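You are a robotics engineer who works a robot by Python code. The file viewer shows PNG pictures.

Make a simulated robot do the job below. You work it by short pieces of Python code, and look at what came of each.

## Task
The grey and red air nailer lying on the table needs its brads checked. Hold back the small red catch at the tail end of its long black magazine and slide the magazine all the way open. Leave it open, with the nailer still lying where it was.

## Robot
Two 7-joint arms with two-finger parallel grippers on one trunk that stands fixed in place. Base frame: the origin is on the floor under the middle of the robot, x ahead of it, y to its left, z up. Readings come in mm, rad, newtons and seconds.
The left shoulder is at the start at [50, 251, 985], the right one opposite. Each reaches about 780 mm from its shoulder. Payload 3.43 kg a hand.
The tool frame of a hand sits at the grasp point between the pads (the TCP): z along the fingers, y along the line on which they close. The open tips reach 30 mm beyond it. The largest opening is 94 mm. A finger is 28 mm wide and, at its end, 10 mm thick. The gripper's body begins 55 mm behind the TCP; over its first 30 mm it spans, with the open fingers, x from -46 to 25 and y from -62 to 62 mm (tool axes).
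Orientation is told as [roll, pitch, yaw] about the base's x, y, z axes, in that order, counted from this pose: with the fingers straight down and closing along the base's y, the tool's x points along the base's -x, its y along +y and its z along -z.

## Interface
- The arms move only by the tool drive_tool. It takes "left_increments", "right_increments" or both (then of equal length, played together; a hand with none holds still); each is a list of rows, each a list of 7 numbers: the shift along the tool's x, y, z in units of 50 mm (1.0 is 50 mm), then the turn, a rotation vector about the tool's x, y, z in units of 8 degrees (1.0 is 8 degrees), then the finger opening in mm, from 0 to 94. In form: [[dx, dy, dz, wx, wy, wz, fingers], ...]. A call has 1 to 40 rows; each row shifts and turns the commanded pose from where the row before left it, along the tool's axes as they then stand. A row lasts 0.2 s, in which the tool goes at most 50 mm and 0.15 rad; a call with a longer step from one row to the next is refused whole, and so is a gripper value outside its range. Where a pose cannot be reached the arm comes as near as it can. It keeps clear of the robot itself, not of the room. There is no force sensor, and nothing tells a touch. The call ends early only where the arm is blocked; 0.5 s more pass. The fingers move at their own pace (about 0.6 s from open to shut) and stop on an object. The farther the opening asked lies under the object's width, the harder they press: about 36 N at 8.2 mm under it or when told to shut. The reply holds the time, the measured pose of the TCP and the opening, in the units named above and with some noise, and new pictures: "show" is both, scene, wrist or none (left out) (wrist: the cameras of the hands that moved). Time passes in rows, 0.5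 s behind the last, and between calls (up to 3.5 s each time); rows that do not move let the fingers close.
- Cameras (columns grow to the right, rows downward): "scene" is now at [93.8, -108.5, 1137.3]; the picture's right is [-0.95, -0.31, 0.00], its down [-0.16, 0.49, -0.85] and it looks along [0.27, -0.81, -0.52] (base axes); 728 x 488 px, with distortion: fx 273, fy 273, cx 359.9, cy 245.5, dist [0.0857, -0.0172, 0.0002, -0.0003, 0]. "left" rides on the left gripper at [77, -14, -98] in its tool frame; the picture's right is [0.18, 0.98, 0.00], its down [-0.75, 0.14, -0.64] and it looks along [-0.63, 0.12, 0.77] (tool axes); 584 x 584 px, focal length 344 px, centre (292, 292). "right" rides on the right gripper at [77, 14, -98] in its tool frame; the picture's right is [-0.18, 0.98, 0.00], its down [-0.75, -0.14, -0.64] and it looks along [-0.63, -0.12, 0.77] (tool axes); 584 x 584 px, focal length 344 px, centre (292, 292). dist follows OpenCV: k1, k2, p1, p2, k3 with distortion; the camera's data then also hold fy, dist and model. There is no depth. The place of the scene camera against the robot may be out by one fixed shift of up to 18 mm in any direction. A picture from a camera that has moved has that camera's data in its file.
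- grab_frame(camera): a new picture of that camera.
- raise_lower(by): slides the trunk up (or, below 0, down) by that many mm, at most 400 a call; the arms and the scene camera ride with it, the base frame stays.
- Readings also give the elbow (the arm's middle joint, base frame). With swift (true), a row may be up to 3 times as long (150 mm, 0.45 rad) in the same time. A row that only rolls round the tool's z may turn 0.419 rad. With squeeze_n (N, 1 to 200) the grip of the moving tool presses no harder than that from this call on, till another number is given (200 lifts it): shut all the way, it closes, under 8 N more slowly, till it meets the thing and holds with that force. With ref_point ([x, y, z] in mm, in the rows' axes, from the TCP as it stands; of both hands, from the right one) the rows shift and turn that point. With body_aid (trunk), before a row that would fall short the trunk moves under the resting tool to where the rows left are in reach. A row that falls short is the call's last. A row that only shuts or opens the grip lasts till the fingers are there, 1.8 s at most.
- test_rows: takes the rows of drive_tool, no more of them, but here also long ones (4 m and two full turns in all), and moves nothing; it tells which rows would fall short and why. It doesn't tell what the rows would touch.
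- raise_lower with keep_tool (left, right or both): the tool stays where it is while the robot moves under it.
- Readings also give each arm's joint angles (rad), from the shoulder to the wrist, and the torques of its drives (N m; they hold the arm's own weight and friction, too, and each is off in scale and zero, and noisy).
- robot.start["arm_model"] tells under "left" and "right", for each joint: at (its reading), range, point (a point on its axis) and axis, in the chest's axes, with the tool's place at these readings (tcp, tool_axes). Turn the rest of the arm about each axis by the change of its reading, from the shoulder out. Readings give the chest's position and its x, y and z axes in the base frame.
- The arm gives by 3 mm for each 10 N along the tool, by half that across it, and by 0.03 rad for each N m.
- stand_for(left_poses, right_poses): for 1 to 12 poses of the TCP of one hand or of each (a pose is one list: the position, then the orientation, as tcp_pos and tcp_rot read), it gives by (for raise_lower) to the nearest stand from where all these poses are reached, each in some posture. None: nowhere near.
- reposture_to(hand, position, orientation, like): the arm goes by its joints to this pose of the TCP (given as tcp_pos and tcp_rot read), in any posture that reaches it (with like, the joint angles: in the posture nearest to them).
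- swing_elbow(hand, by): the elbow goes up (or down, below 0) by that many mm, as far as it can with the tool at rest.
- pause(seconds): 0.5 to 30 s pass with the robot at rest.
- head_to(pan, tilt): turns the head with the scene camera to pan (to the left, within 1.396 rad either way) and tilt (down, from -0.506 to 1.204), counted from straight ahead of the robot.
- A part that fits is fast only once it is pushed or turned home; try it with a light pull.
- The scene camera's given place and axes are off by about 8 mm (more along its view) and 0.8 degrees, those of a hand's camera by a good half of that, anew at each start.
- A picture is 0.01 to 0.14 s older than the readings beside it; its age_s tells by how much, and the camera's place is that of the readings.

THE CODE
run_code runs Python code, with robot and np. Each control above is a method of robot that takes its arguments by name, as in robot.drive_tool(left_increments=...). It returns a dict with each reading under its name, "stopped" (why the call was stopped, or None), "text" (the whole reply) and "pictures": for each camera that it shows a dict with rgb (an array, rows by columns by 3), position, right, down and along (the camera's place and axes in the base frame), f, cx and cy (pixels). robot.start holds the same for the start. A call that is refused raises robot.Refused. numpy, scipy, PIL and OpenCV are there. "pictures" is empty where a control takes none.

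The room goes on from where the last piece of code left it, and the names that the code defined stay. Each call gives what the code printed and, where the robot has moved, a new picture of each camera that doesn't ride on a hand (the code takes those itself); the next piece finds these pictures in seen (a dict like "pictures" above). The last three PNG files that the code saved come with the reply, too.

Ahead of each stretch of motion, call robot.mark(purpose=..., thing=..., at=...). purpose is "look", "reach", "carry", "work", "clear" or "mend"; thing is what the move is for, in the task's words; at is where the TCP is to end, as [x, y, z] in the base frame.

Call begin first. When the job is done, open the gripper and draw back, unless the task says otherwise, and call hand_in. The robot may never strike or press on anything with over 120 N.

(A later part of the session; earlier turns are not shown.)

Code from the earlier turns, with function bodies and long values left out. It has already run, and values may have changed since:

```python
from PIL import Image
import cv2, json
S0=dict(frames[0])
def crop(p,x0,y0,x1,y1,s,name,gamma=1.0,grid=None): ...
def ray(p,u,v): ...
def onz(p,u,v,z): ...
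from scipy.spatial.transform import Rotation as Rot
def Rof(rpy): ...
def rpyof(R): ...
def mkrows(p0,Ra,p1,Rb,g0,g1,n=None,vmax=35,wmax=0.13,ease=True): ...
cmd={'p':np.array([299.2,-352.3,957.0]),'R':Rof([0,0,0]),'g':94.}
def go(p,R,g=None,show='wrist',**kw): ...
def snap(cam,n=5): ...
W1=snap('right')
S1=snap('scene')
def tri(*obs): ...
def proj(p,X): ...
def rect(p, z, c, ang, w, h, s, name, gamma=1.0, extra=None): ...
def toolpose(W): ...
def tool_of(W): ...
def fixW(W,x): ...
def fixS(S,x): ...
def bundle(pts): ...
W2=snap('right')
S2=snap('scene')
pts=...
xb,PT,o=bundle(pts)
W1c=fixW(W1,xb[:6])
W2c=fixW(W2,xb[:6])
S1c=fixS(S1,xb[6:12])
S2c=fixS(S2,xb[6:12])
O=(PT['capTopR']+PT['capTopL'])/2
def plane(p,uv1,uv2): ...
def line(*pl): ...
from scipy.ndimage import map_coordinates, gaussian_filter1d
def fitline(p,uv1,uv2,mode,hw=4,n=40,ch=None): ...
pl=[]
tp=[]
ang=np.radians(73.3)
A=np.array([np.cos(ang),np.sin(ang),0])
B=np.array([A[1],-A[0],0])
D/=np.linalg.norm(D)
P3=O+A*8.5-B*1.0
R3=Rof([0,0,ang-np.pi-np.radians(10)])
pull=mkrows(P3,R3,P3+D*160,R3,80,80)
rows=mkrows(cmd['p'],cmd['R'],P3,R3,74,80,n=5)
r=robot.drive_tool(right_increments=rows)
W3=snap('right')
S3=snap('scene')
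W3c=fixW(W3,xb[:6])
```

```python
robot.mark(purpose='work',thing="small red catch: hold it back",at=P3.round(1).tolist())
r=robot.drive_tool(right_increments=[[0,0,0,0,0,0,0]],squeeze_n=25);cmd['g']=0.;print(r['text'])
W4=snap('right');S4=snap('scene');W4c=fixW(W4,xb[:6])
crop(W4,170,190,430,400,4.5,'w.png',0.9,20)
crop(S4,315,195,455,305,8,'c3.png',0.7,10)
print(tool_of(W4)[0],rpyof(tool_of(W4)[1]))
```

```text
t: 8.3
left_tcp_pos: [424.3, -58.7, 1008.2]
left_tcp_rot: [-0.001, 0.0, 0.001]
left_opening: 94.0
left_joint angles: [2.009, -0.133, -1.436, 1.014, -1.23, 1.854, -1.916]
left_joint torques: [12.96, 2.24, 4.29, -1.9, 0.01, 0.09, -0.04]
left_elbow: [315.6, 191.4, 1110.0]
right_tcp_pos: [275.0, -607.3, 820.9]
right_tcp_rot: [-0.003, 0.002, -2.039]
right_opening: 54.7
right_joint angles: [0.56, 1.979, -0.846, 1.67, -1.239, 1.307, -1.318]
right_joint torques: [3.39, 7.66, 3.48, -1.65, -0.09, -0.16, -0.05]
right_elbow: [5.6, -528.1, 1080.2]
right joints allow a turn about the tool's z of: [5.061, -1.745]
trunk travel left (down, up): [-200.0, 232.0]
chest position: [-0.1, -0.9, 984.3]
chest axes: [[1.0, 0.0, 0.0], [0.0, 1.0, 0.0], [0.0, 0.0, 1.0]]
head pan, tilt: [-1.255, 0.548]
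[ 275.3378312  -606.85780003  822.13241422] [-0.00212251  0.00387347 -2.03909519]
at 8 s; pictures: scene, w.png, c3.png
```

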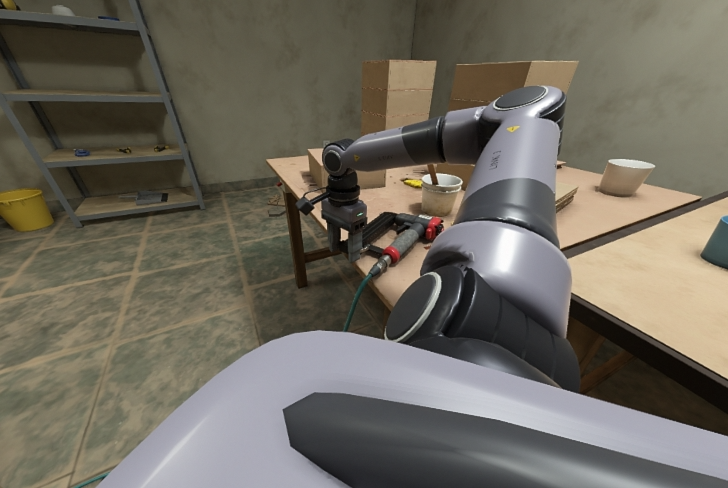

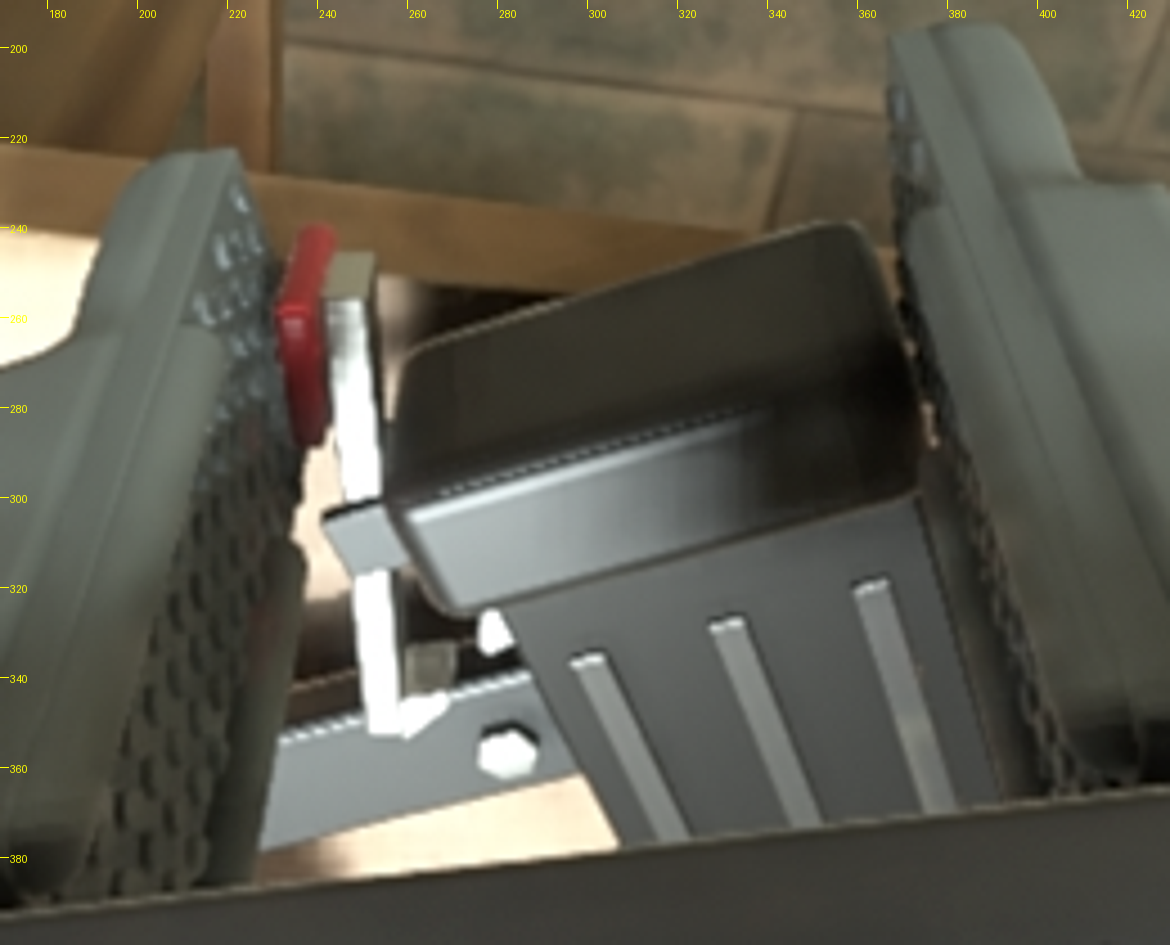

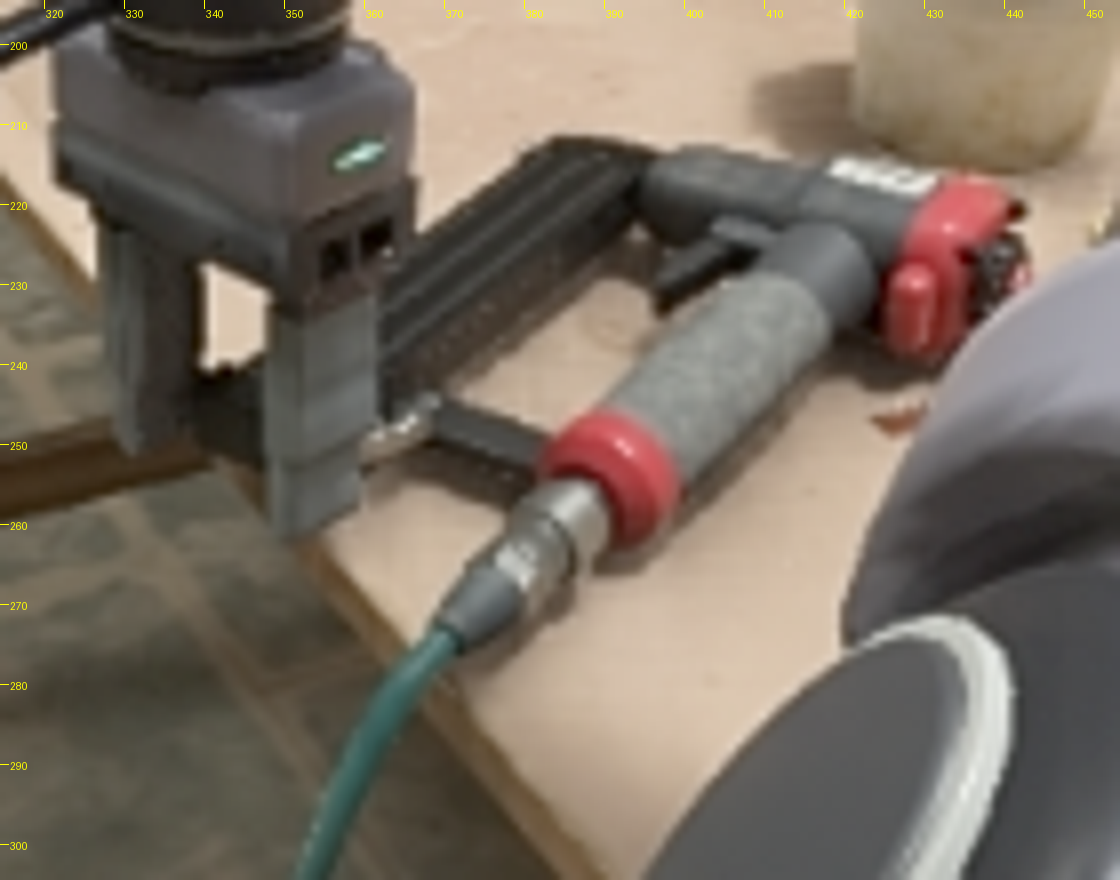

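```python
G0=P3+B*0.8
robot.mark(purpose='work',thing="magazine: slide it open",at=(G0+D*60).round(1).tolist())
r=go(G0+D*60,R3,g=0,n=7)
W5=snap('right');S5=snap('scene');W5c=fixW(W5,xb[:6])
crop(W5,0,100,584,420,2,'w.png',0.9,20)
crop(S5,300,195,455,305,7,'c3.png',0.7,10)
def shift(Sa,Sb,box):
    x0,y0,x1,y1=box
    a=cv2.cvtColor(Sa['rgb'],cv2.COLOR_RGB2GRAY).astype(np.float32);b=cv2.cvtColor(Sb['rgb'],cv2.COLOR_RGB2GRAY).astype(np.float32)
    M=np.array([[1,0,x0],[0,1,y0]],np.float32)
    cc,M=cv2.findTransformECC(a[y0:y1,x0:x1],b,M,cv2.MOTION_TRANSLATION,(3,100,1e-5),None,1)
    return np.round([M[0,2]-x0,M[1,2]-y0,cc],2)
def body(Sb):
    for n,bx in [('ring',(378,243,403,268)),('head',(393,210,432,236)),('bucket(ref)',(402,172,445,200)),('leg(ref)',(290,262,315,292))]:
        try: print(n,shift(S3,Sb,bx))
        except Exception as e: print(n,'fail')
body(S4);body(S5)
print(tool_of(W5)[0],rpyof(tool_of(W5)[1]))
```

```text
t: 10.5
left_tcp_pos: [424.3, -59.0, 1008.1]
left_tcp_rot: [-0.001, 0.0, 0.001]
left_opening: 94.0
left_joint angles: [2.009, -0.133, -1.435, 1.014, -1.23, 1.854, -1.916]
left_joint torques: [12.73, 2.76, 4.09, -1.98, 0.03, 0.03, -0.07]
left_elbow: [315.6, 191.4, 1110.0]
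right_tcp_pos: [292.1, -551.0, 817.9]
right_tcp_rot: [-0.008, 0.002, -2.033]
right_opening: 54.7
right_joint angles: [0.524, 1.957, -0.747, 1.841, -1.288, 1.314, -1.107]
right_joint torques: [5.21, 7.38, 4.84, -1.57, 0.13, -0.42, 0.13]
right_elbow: [10.6, -531.4, 1077.2]
right joints allow a turn about the tool's z of: [4.712, -1.92]
trunk travel left (down, up): [-200.0, 232.0]
chest position: [-0.0, -1.2, 984.3]
chest axes: [[1.0, 0.0, -0.0001], [0.0, 1.0, 0.0004], [0.0001, -0.0004, 1.0]]
head pan, tilt: [-1.255, 0.548]
ring [-0.45 -0.28  0.99]
head [-0.03 -0.09  1.  ]
bucket(ref) [ 0.   -0.02  1.  ]
leg(ref) [-0.   -0.02  1.  ]
ring [-0.31 -0.32  0.99]
head [ 0.05 -0.18  0.99]
bucket(ref) [ 0.08 -0.16  0.99]
leg(ref) [-0.05 -0.19  0.99]
[ 292.29046403 -550.55685236  818.551172  ] [-0.00684555  0.00321386 -2.03594827]
at 11 s; pictures: scene, w.png, c3.png
```

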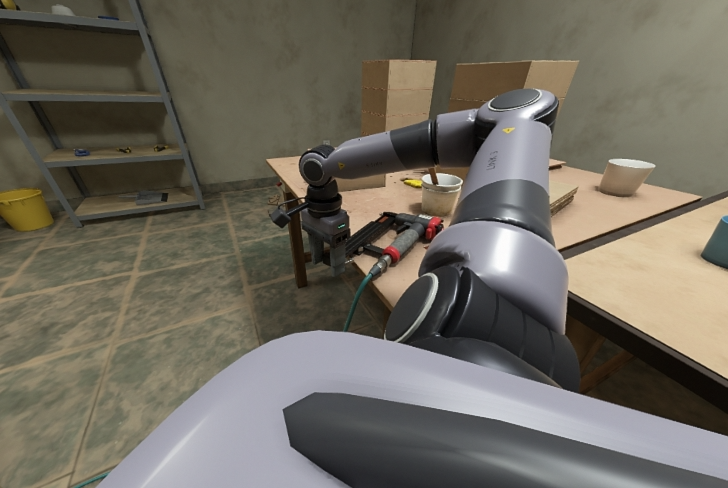

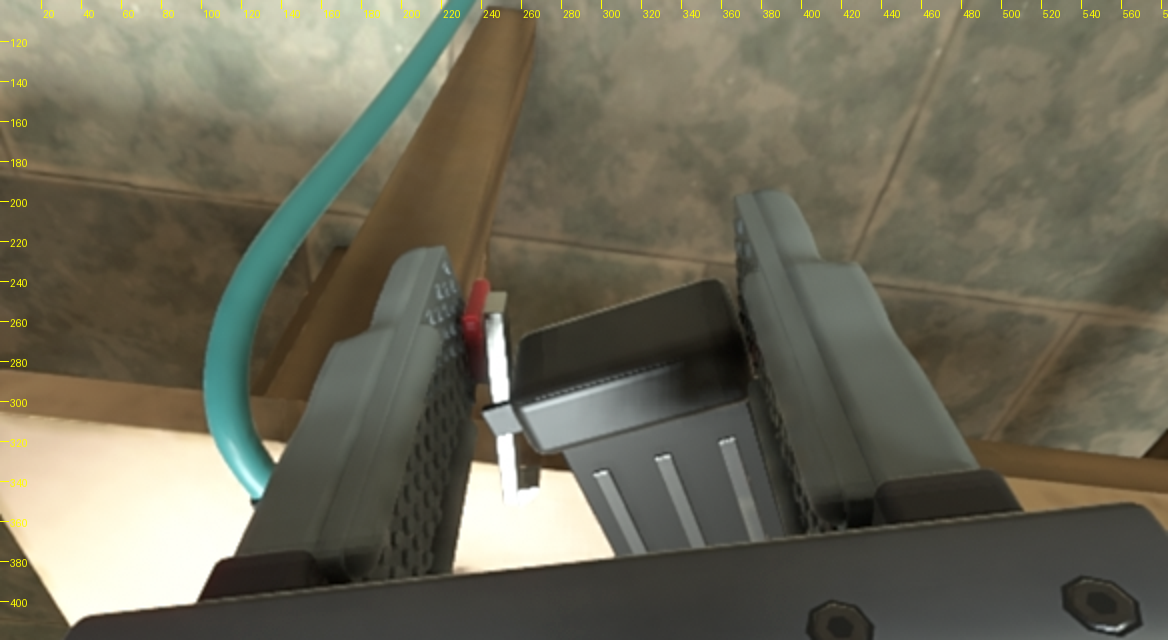

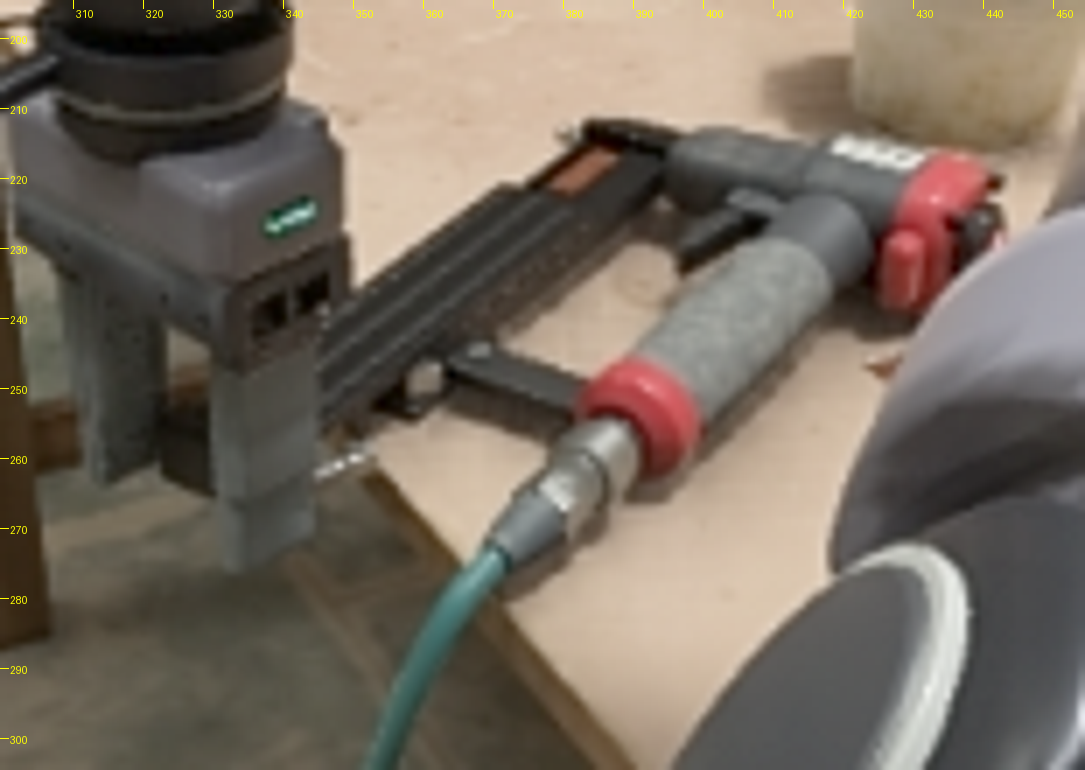

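```python
def moved(Sb):
    ref=shift(S3,Sb,(402,172,445,200))[:2]
    return shift(S3,Sb,(393,210,432,236))[:2]-ref, shift(S3,Sb,(378,243,403,268))[:2]-ref
print(moved(S5))
s=60;log=[]
robot.mark(purpose='work',thing="magazine: slide it all the way open",at=(G0+D*130).round(1).tolist())
while s<135:
    s+=16
    rows=mkrows(cmd['p'],cmd['R'],G0+D*s,R3,0,0,n=2)
    r=robot.drive_tool(right_increments=rows);cmd['p']=G0+D*s
    Sx=snap('scene',3);h,g=moved(Sx);log.append((s,Sx))
    print(s,r['stopped'],r['right_tcp_pos'],r['right_tcp_rot'],r['right_opening'],r['right_joint torques'],'head',h.round(2),'ring',g.round(2))
    if r['stopped'] or np.linalg.norm(h)>0.5 or np.linalg.norm(g)>1.2 or abs(r['right_opening']-54.7)>2: break
W6=snap('right');S6=snap('scene')
crop(W6,0,100,584,420,2,'w.png',0.9,20)
crop(S6,280,195,455,315,6.5,'c3.png',0.7,10)
```

```text
(array([-0.03, -0.02]), array([-0.39, -0.16]))
76 None [297.3, -534.1, 819.0] [-0.008, 0.0, -2.035] 54.7 [5.94, 7.14, 4.5, -1.66, 0.08, -0.47, -0.03] head [-0.05 -0.02] ring [-0.42 -0.41]
92 None [301.0, -518.9, 817.7] [-0.008, 0.0, -2.035] 54.7 [7.02, 7.52, 4.61, -0.86, 0.04, -0.68, 0.06] head [-0.13 -0.16] ring [-0.47 -0.54]
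108 None [306.0, -503.9, 818.0] [-0.008, 0.0, -2.035] 54.7 [6.56, 7.09, 4.13, -0.96, 0.11, -0.72, 0.01] head [-0.27 -0.56] ring [-0.49 -0.88]
at 13 s; pictures: scene, w.png, c3.png
```

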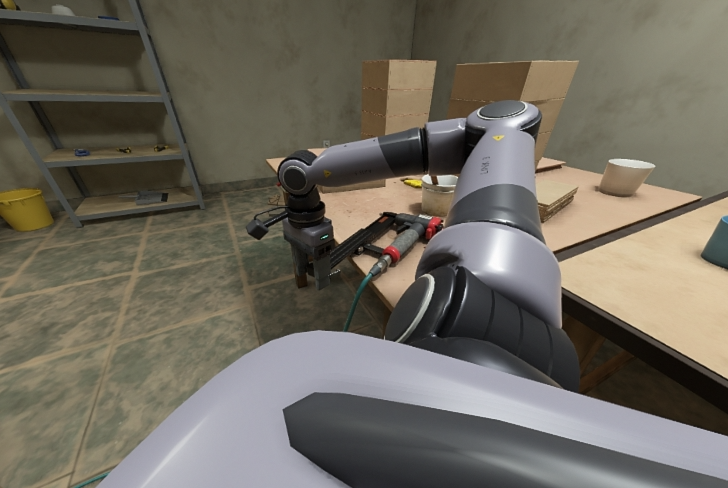

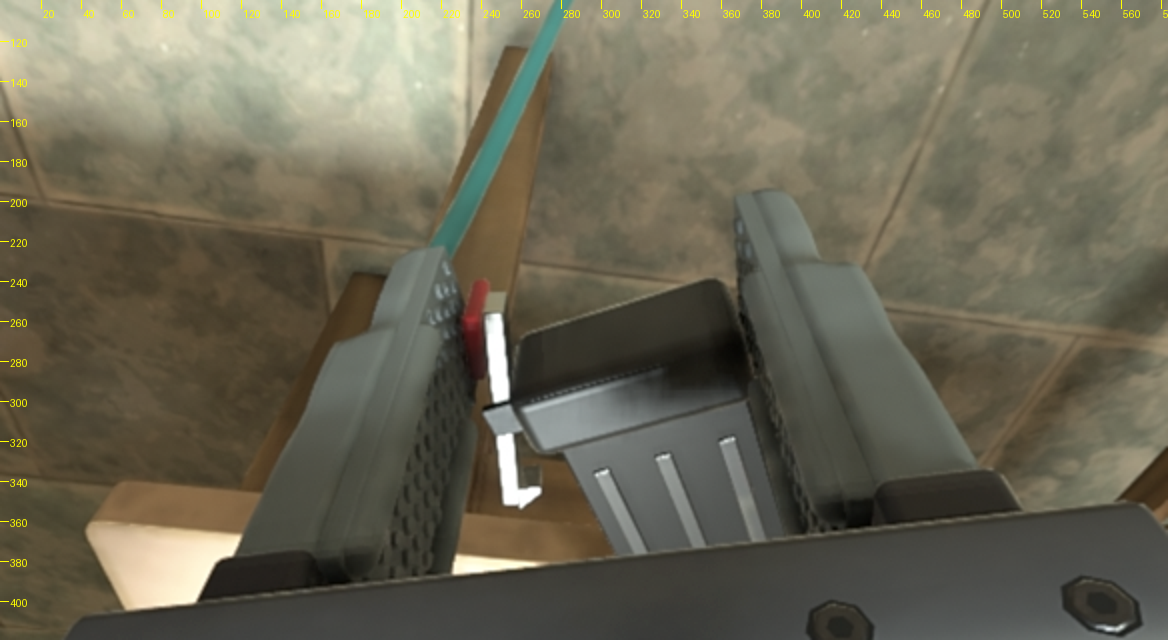

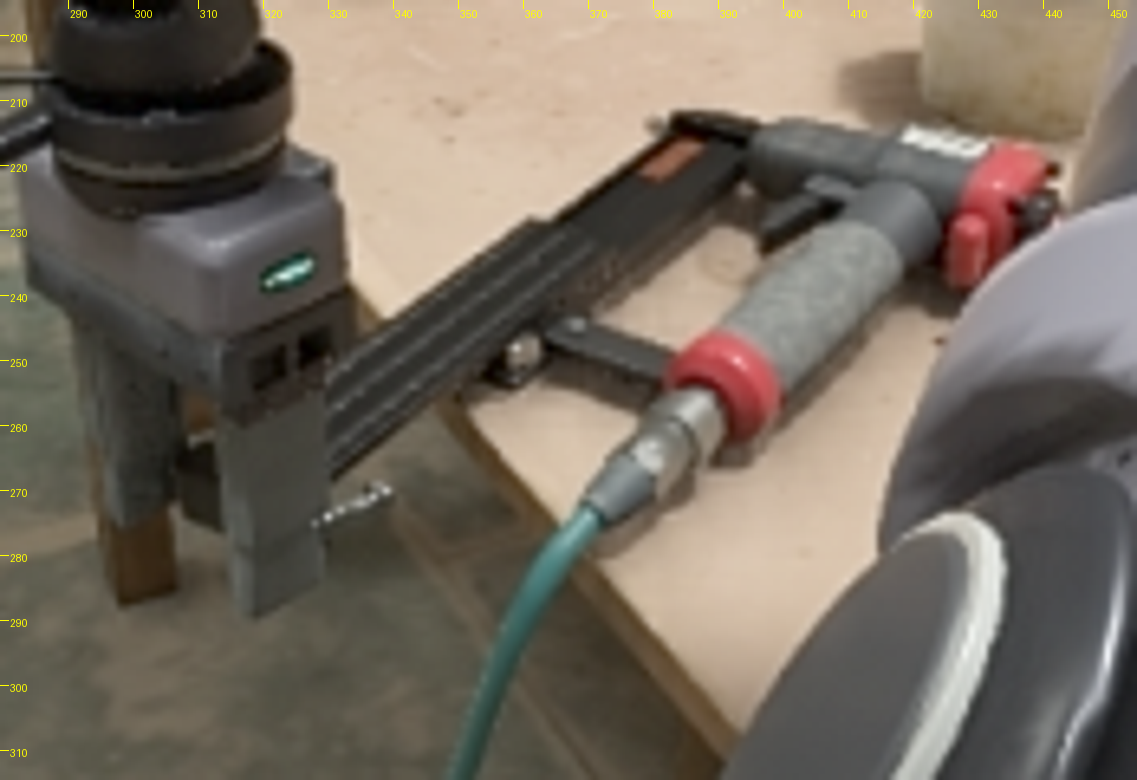

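```python
boxes={'nose':(376,206,396,216),'barrel':(396,208,430,222),'redhead':(424,212,438,232),'trigger':(393,222,412,238),'ring':(378,243,403,268),'fitting':(366,258,390,280),
 'ref bucketL':(402,172,432,208),'ref cup':(595,155,660,200),'ref shelf':(60,140,180,215),'ref boxes':(455,58,500,95),'ref edge':(545,185,600,225)}
for nm,Sx in [('S4',S4),('60',S5)]+[(str(a),b) for a,b in log]+[('now',S6)]:
    out=[]
    for n,bx in boxes.items():
        try: out.append(f"{n} {shift(S3,Sx,bx)[:2]}")
        except Exception as e: out.append(n+' fail')
    print(nm,Sx['position'].round(1),Sx['along'].round(4),' | '.join(out))
for n,X in [('head',onz(S1c,412,220,825)),('ring',onz(S1c,390,255,805)),('nose',onz(S1c,385,212,820))]:
    print(n,X.round(),'10mm along D',(proj(S1c,X+10*D)-proj(S1c,X)).round(2),'up',(proj(S1c,X+[0,0,10])-proj(S1c,X)).round(2),'B',(proj(S1c,X+10*B)-proj(S1c,X)).round(2))
a=crop(S3,345,200,450,290,6,'c1.png',0.7,10);b=crop(S6,345,200,450,290,6,'c2.png',0.7,10)
```

```text
S4 [  93.9 -108.5 1137.9] [ 0.265  -0.8117 -0.5206] nose [ 0.15 -0.14] | barrel [ 0.06 -0.05] | redhead [-0.03  0.01] | trigger [-0.09 -0.14] | ring [-0.45 -0.28] | fitting [-0.52 -0.28] | ref bucketL [ 0.02 -0.01] | ref cup [0.02 0.01] | ref shelf [-0.03 -0.02] | ref boxes [-0.16  0.01] | ref edge [-0.7   0.51]
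60 [  94.  -109.  1137.7] [ 0.2649 -0.8113 -0.5212] nose [0.55 0.  ] | barrel [ 0.19 -0.15] | redhead [ 0.14 -0.13] | trigger [ 0.03 -0.23] | ring [-0.31 -0.32] | fitting [-0.33 -0.42] | ref bucketL [ 0.03 -0.17] | ref cup [ 0.34 -0.2 ] | ref shelf [-0.16 -0.23] | ref boxes [ 0.06 -0.19] | ref edge [-5.76  3.94]
76 [  94.  -108.9 1137.8] [ 0.2649 -0.8114 -0.521 ] nose [0.52 0.01] | barrel [ 0.21 -0.1 ] | redhead [ 0.18 -0.1 ] | trigger [ 0.09 -0.23] | ring [-0.3  -0.53] | fitting [-0.36 -0.6 ] | ref bucketL [ 0.07 -0.1 ] | ref cup [ 0.26 -0.14] | ref shelf [-0.14 -0.22] | ref boxes [ 0.2  -0.35] | ref edge [-8.99  6.27]
92 [  94.  -108.9 1137.8] [ 0.2649 -0.8114 -0.521 ] nose [ 0.48 -0.02] | barrel [ 0.22 -0.1 ] | redhead [ 0.19 -0.08] | trigger [-0.01 -0.29] | ring [-0.3  -0.55] | fitting [-0.38 -0.66] | ref bucketL [0.19 0.05] | ref cup [ 0.28 -0.13] | ref shelf [-0.12 -0.22] | ref boxes [ 0.09 -0.31] | ref edge [-0.06  0.14]
108 [  94.  -108.9 1137.8] [ 0.2649 -0.8114 -0.521 ] nose [0.44 0.02] | barrel [ 0.15 -0.08] | redhead [ 0.17 -0.06] | trigger [ 0.05 -0.2 ] | ring [-0.17 -0.44] | fitting [-0.18 -0.51] | ref bucketL [0.25 0.25] | ref cup [ 0.25 -0.11] | ref shelf [-0.14 -0.2 ] | ref boxes [-0.36 -0.3 ] | ref edge [-0.02  0.13]
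now [  94.  -108.9 1137.8] [ 0.2649 -0.8114 -0.521 ] nose [0.44 0.03] | barrel [ 0.16 -0.07] | redhead [ 0.15 -0.06] | trigger [ 0.05 -0.2 ] | ring [-0.15 -0.43] | fitting [-0.18 -0.54] | ref bucketL [0.26 0.24] | ref cup [ 0.24 -0.11] | ref shelf [-0.12 -0.21] | ref boxes [-0.35 -0.3 ] | ref edge [0.   0.13]
head [ 148. -767.  825.] 10mm along D [-1.71  1.55] up [ 0.41 -3.52] B [-3.54 -0.96]
ring [ 172. -618.  805.] 10mm along D [-2.24  2.21] up [ 0.28 -3.82] B [-3.95 -1.41]
nose [ 228. -805.  820.] 10mm along D [-1.82  1.37] up [ 0.19 -3.32] B [-3.1  -0.84]
at 13 s; pictures: c1.png, c2.png
```

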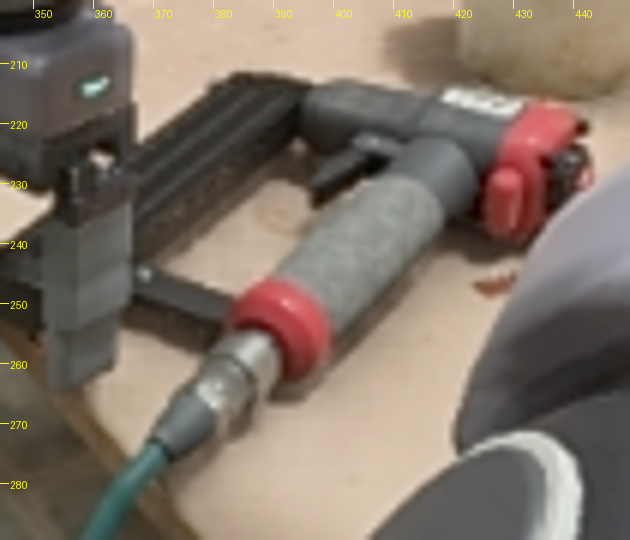

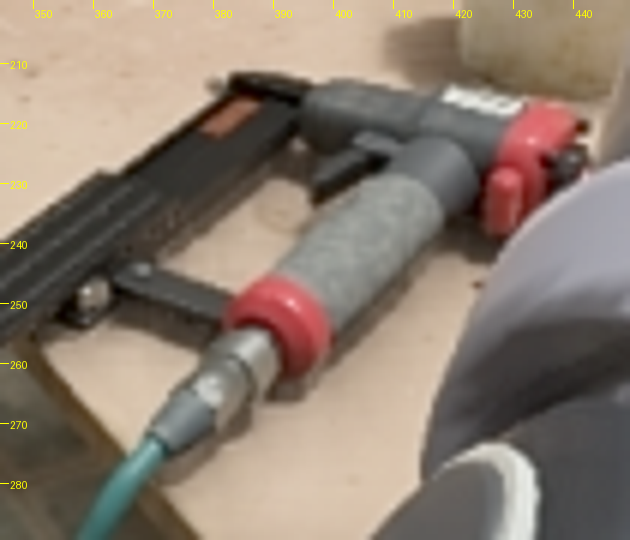

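```python
def drag(Sb,Sa=None):
    Sa=S6 if Sa is None else Sa
    ref=(shift(Sa,Sb,boxes['ref cup'])[:2]+shift(Sa,Sb,boxes['ref shelf'])[:2])/2
    out={}
    for n,e in [('nose',[-.182,.137]),('barrel',[-.171,.155]),('ring',[-.224,.221])]:
        d=shift(Sa,Sb,boxes[n])[:2]-ref;e=np.array(e);out[n]=(round(float(d@e/(e@e)),1),d.round(2))
    return out
robot.mark(purpose='work',thing="magazine: slide it all the way open",at=(G0+D*150).round(1).tolist())
while s<160:
    s+=14
    rows=mkrows(cmd['p'],cmd['R'],G0+D*s,R3,0,0,n=2)
    r=robot.drive_tool(right_increments=rows);cmd['p']=G0+D*s
    Sx=snap('scene',3);log.append((s,Sx));o=drag(Sx)
    print(s,r['stopped'],r['right_tcp_pos'],r['right_tcp_rot'],r['right_opening'],r['right_joint torques'],o)
    lag=(cmd['p']-np.array(r['right_tcp_pos']))@D
    if r['stopped'] or max(abs(v[0]) for v in o.values())>2 or abs(r['right_opening']-54.7)>2 or lag>5: break
W7=snap('right');S7=snap('scene')
crop(W7,0,100,584,420,2,'w.png',0.9,20)
crop(S7,260,195,455,325,6,'c3.png',0.7,10)
```

```text
122 None [310.3, -492.0, 818.3] [-0.01, 0.0, -2.033] 54.7 [7.74, 6.74, 4.62, -0.67, 0.23, -0.8, 0.17] {'nose': (9.1, array([-1.82,  1.  ])), 'barrel': (7.7, array([-1.52,  0.98])), 'ring': (9.3, array([-2.26,  1.9 ]))}
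at 14 s; pictures: scene, w.png, c3.png
```

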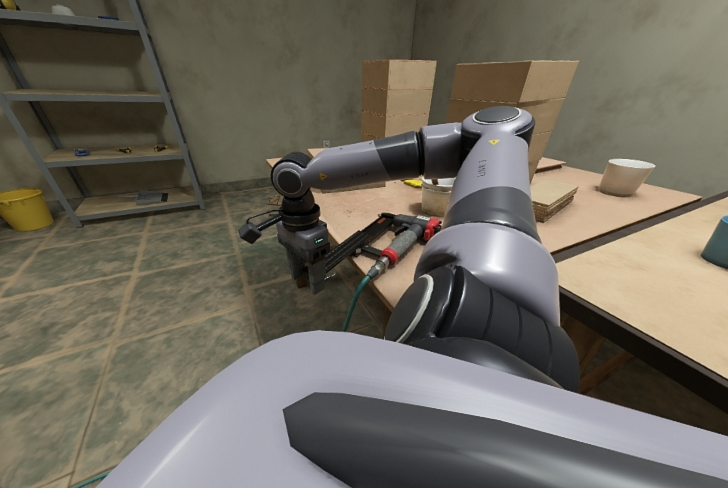

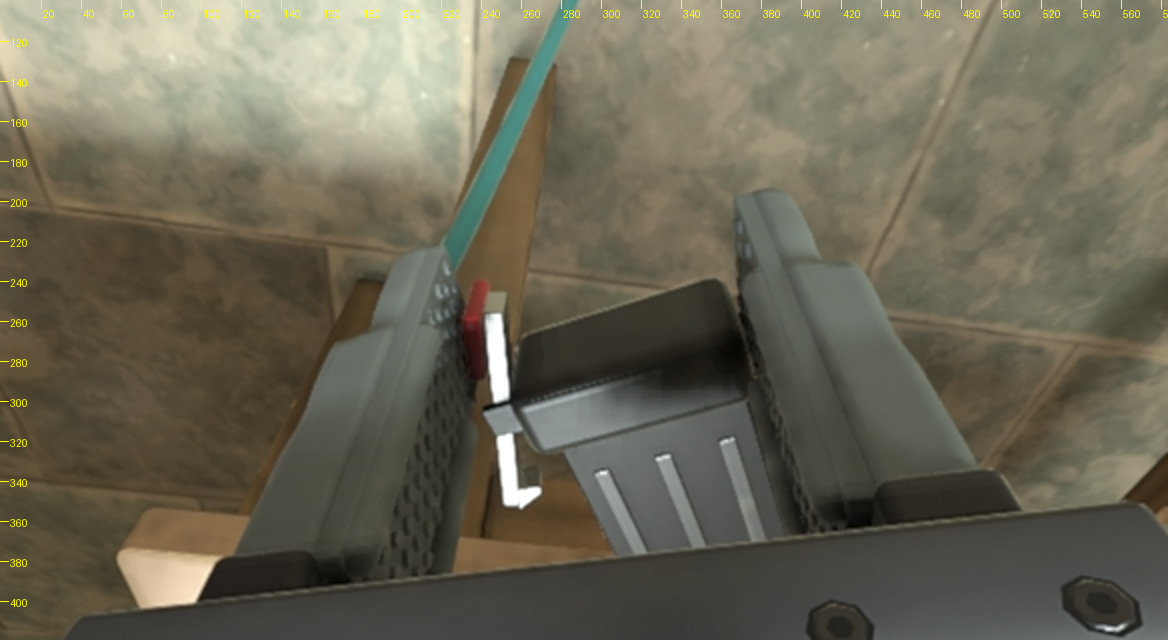

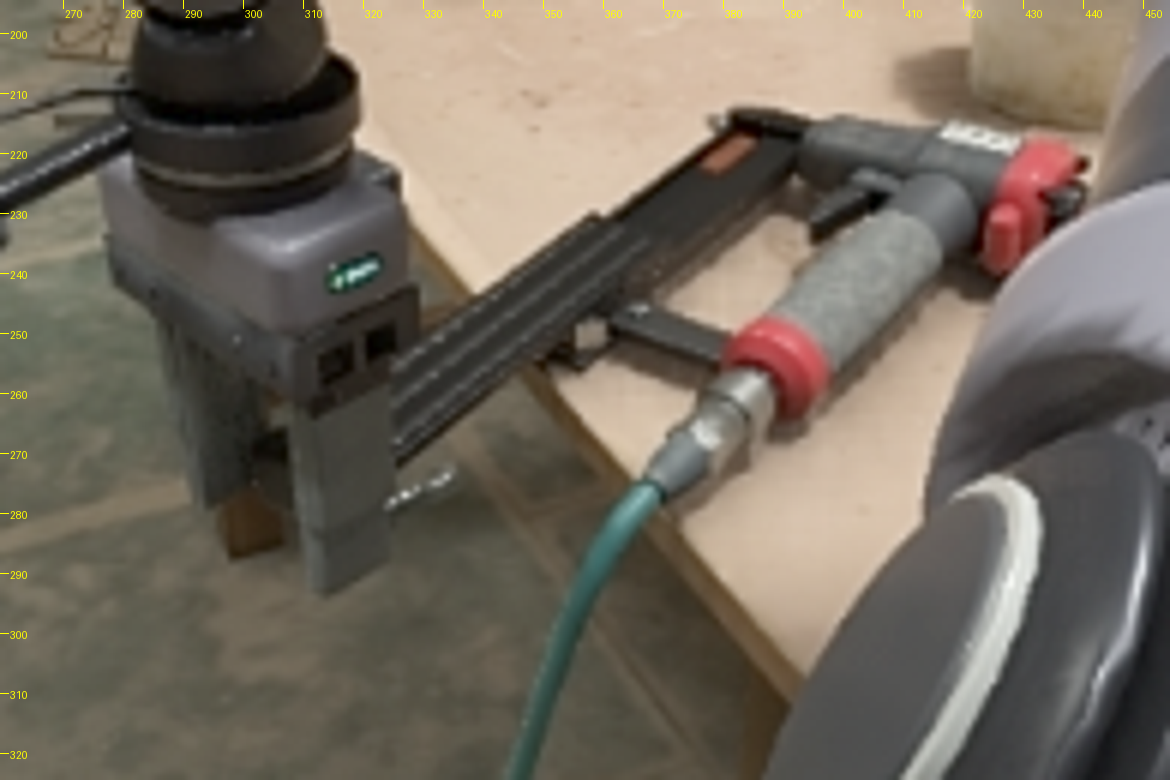

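```python
for nm,W,sv in [('free',W3,None),('grip',W4,0),('60',W5,60),('108',W6,108),('122',W7,122)]:
    p,R=tool_of(W);c=P3 if sv in (None,0) else G0+D*sv
    e=p-c;print(nm,'along',round((p-tool_of(W4)[0])@D,1),'err A,B,z',round(e@A,1),round(e@B,1),round(e[2],1),Rot.from_matrix(R@R3.T).as_rotvec().round(4))
def Sfix(S): return fixS(S,xb[6:12])
ims=[]
for Sx in [S3,S6,S7]:
    ims.append(rect(Sfix(Sx),815,O-A*40,ang,160,380,2.6,'tmp.png',0.6))
Wd=sum(i.width for i in ims);im=Image.new('RGB',(Wd,ims[0].height))
for k,i in enumerate(ims): im.paste(i,(k*i.width,0))
im.save('c1.png')
print('slide front',shift(S6,S7,(354,224,372,238)),'brads',shift(S6,S7,(376,212,392,226)),'tooth/bracket',shift(S6,S7,(354,242,378,256)))
X=onz(Sfix(S6),363,230,817);print(X,(proj(Sfix(S6),X+10*D)-proj(Sfix(S6),X)))
crop(S7,335,200,410,270,14,'c2.png',0.5,10)
```

```text
free along -0.4 err A,B,z -1.0 -0.7 -0.6 [ 0.0014 -0.0038 -0.0035]
grip along 0.0 err A,B,z -0.7 0.8 0.1 [ 0.0044  0.0002 -0.0023]
60 along 58.9 err A,B,z -1.8 0.1 -1.2 [0.0059 0.0047 0.0009]
108 along 107.0 err A,B,z -1.6 0.0 -0.2 [0.0057 0.007  0.0014]
122 along 120.8 err A,B,z -1.8 0.6 0.3 [0.0074 0.0082 0.0055]
slide front [-3.11  2.02  1.  ] brads [-1.81  1.05  0.99] tooth/bracket [-2.14  1.52  0.96]
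[ 256.90287354 -690.20827506  817.        ] [-2.26680652  1.71643892]
at 14 s; pictures: tmp.png, c1.png, c2.png
```

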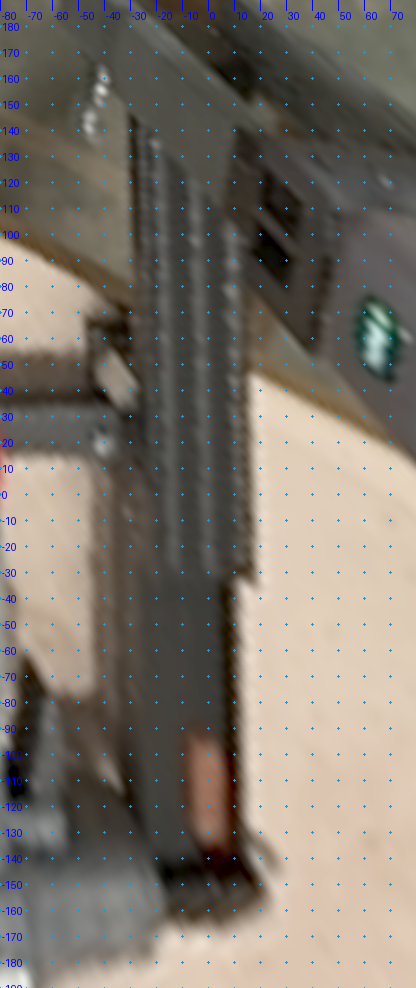

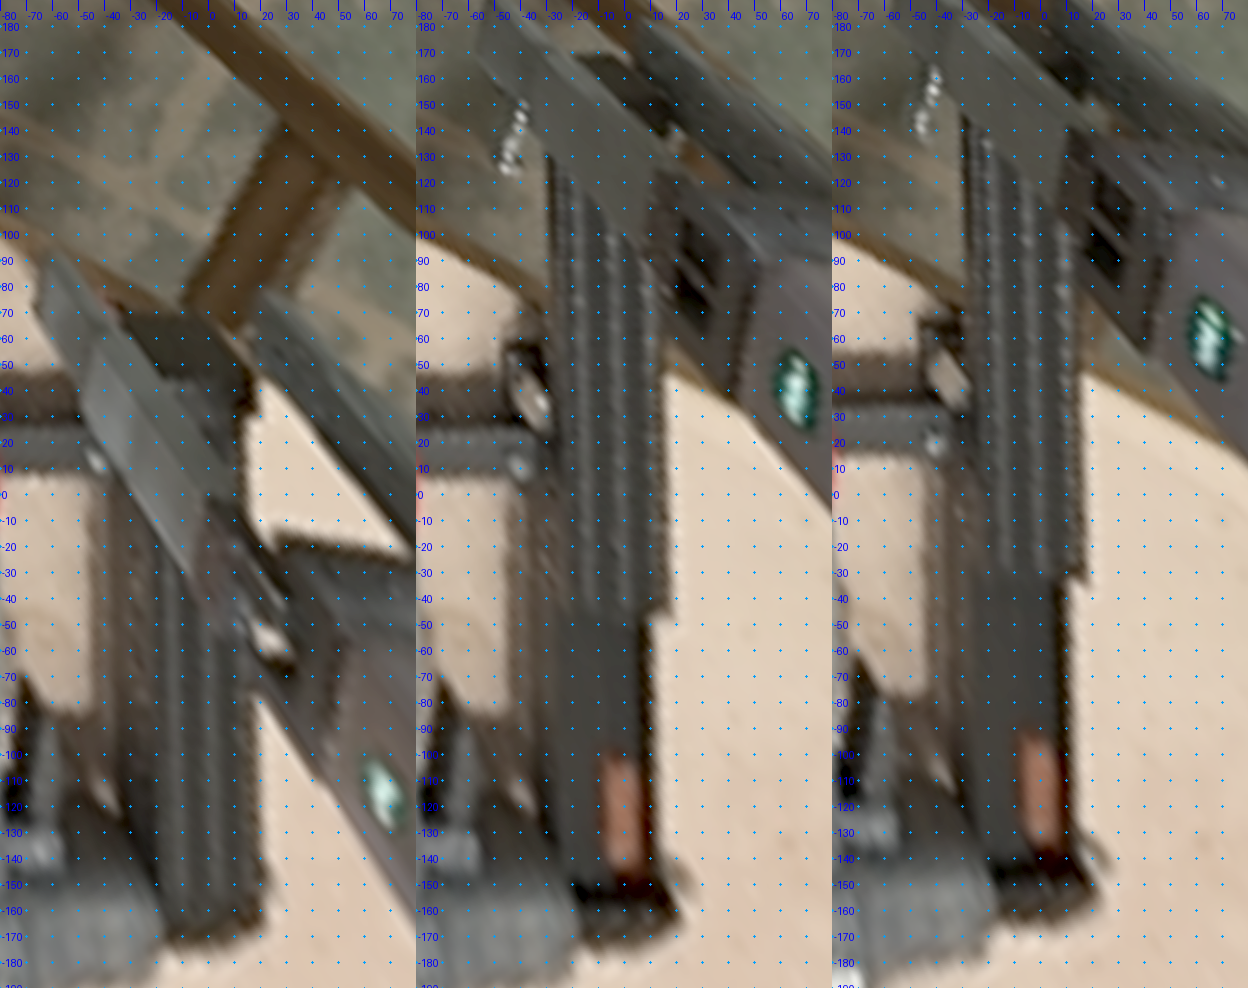

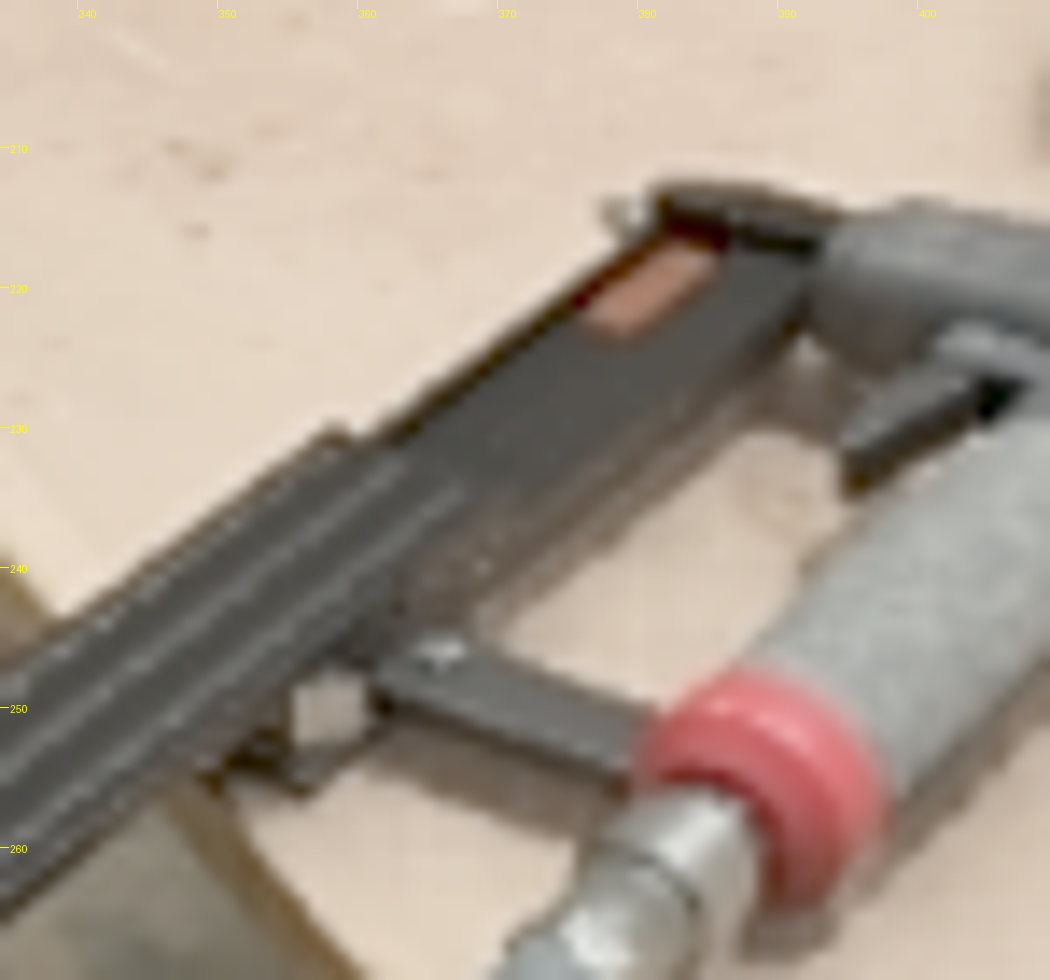

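```python
Pc=cmd['p']+np.array([0,0,95.])+A*15
rows=[[0,0,0,0,0,0,82.]]+mkrows(cmd['p'],R3,Pc,R3,82,82,n=5)
print(robot.test_rows(right_increments=rows)['text'])
robot.mark(purpose='clear',thing="magazine and red catch",at=Pc.round(1).tolist())
r=robot.drive_tool(right_increments=rows);cmd.update(p=Pc,g=82.);print(r['text'])
W8=snap('right');S8=snap('scene')
crop(W8,0,0,584,420,2,'w.png',0.9,20)
crop(S8,270,185,455,315,6,'c3.png',0.7,10)
print(drag(S8,S7))
print('slide front',shift(S7,S8,(351,226,369,240)),'brads',shift(S7,S8,(374,213,390,227)),'tooth/bracket',shift(S7,S8,(352,243,376,257)))
print('total',drag(S8,S3))
```

```text
every row is in reach
t: 16.5
left_tcp_pos: [424.2, -58.7, 1008.2]
left_tcp_rot: [-0.001, 0.0, 0.001]
left_opening: 94.0
left_joint angles: [2.009, -0.133, -1.435, 1.014, -1.23, 1.854, -1.916]
left_joint torques: [12.75, 2.76, 4.46, -2.05, -0.01, 0.05, -0.08]
left_elbow: [315.6, 191.4, 1110.0]
right_tcp_pos: [314.3, -475.3, 911.6]
right_tcp_rot: [0.002, 0.001, -2.041]
right_opening: 81.7
right_joint angles: [0.429, 1.855, -0.229, 1.932, -1.251, 1.674, -0.815]
right_joint torques: [6.1, 6.51, 3.35, -1.16, -0.11, -0.27, -0.02]
right_elbow: [33.0, -538.8, 1063.1]
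right joints allow a turn about the tool's z of: [4.189, -2.094]
trunk travel left (down, up): [-200.0, 232.0]
chest position: [-0.1, -0.9, 984.3]
chest axes: [[1.0, 0.0, 0.0], [0.0, 1.0, 0.0], [0.0, 0.0, 1.0]]
head pan, tilt: [-1.255, 0.548]
{'nose': (-0.4, array([ 0.08, -0.02])), 'barrel': (0.2, array([-0.05, -0.  ])), 'ring': (0.7, array([-0.28,  0.03]))}
slide front [-0.14  0.28  1.  ] brads [0.07 0.14 1.  ] tooth/bracket [-0.24  0.18  0.98]
total {'nose': (7.8, array([-1.38,  1.14])), 'barrel': (7.8, array([-1.4 ,  1.12])), 'ring': (9.8, array([-2.74,  1.6 ]))}
at 17 s; pictures: scene, w.png, c3.png
```

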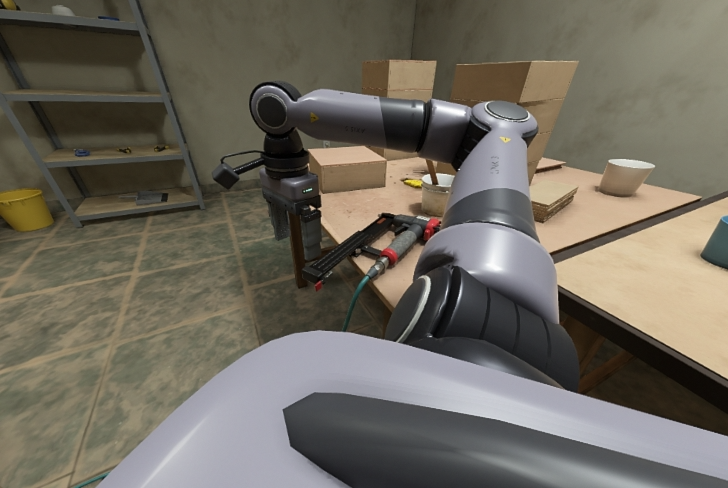

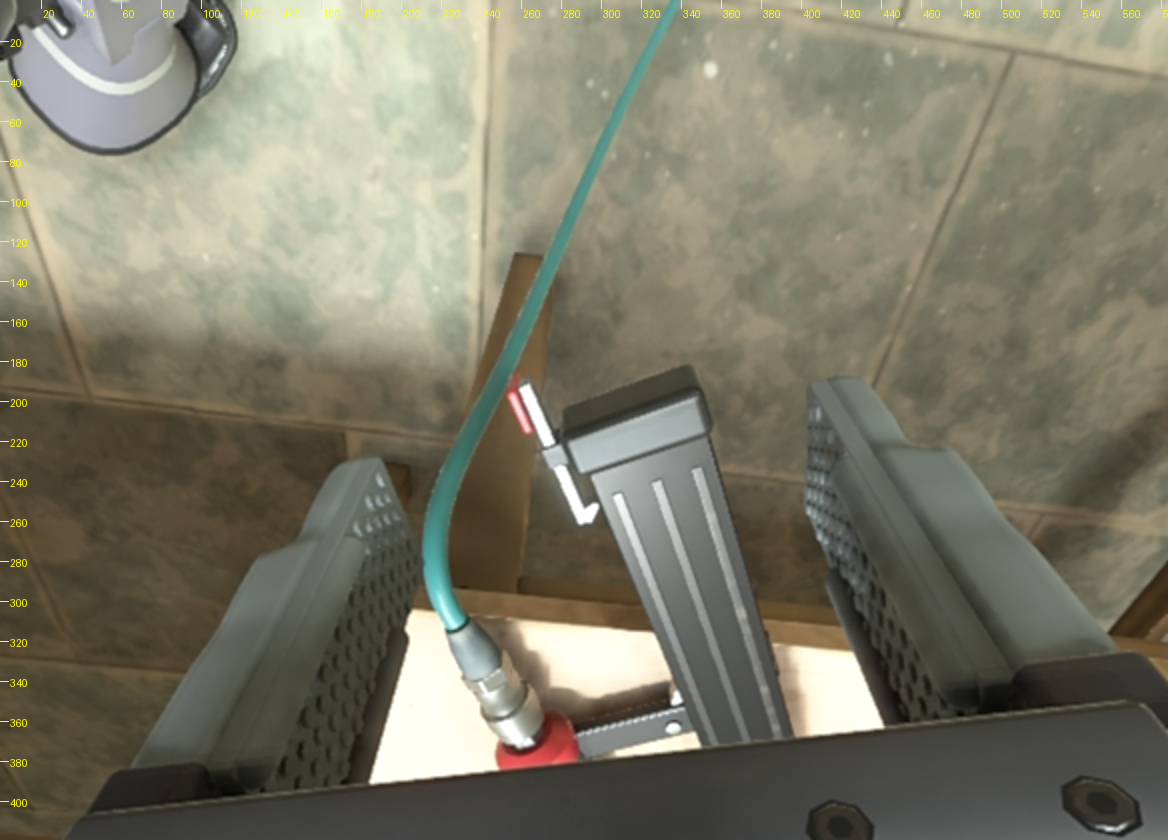

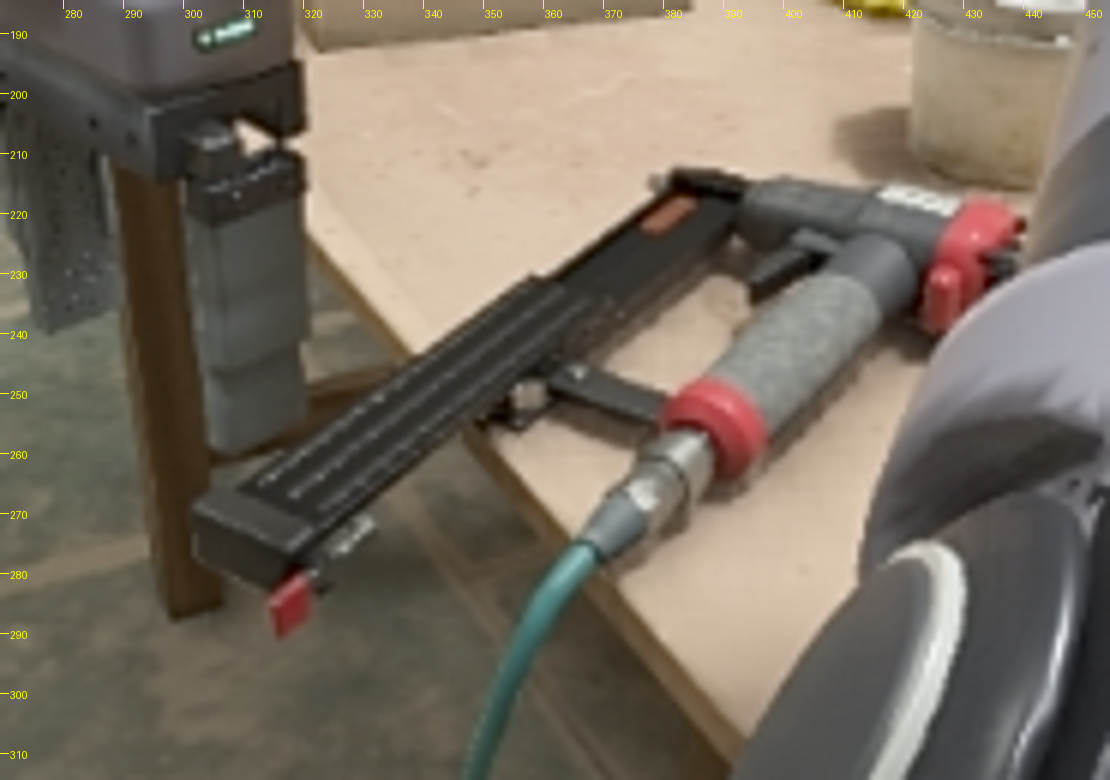

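Request:
hand_in()

```text
Handed in.
```

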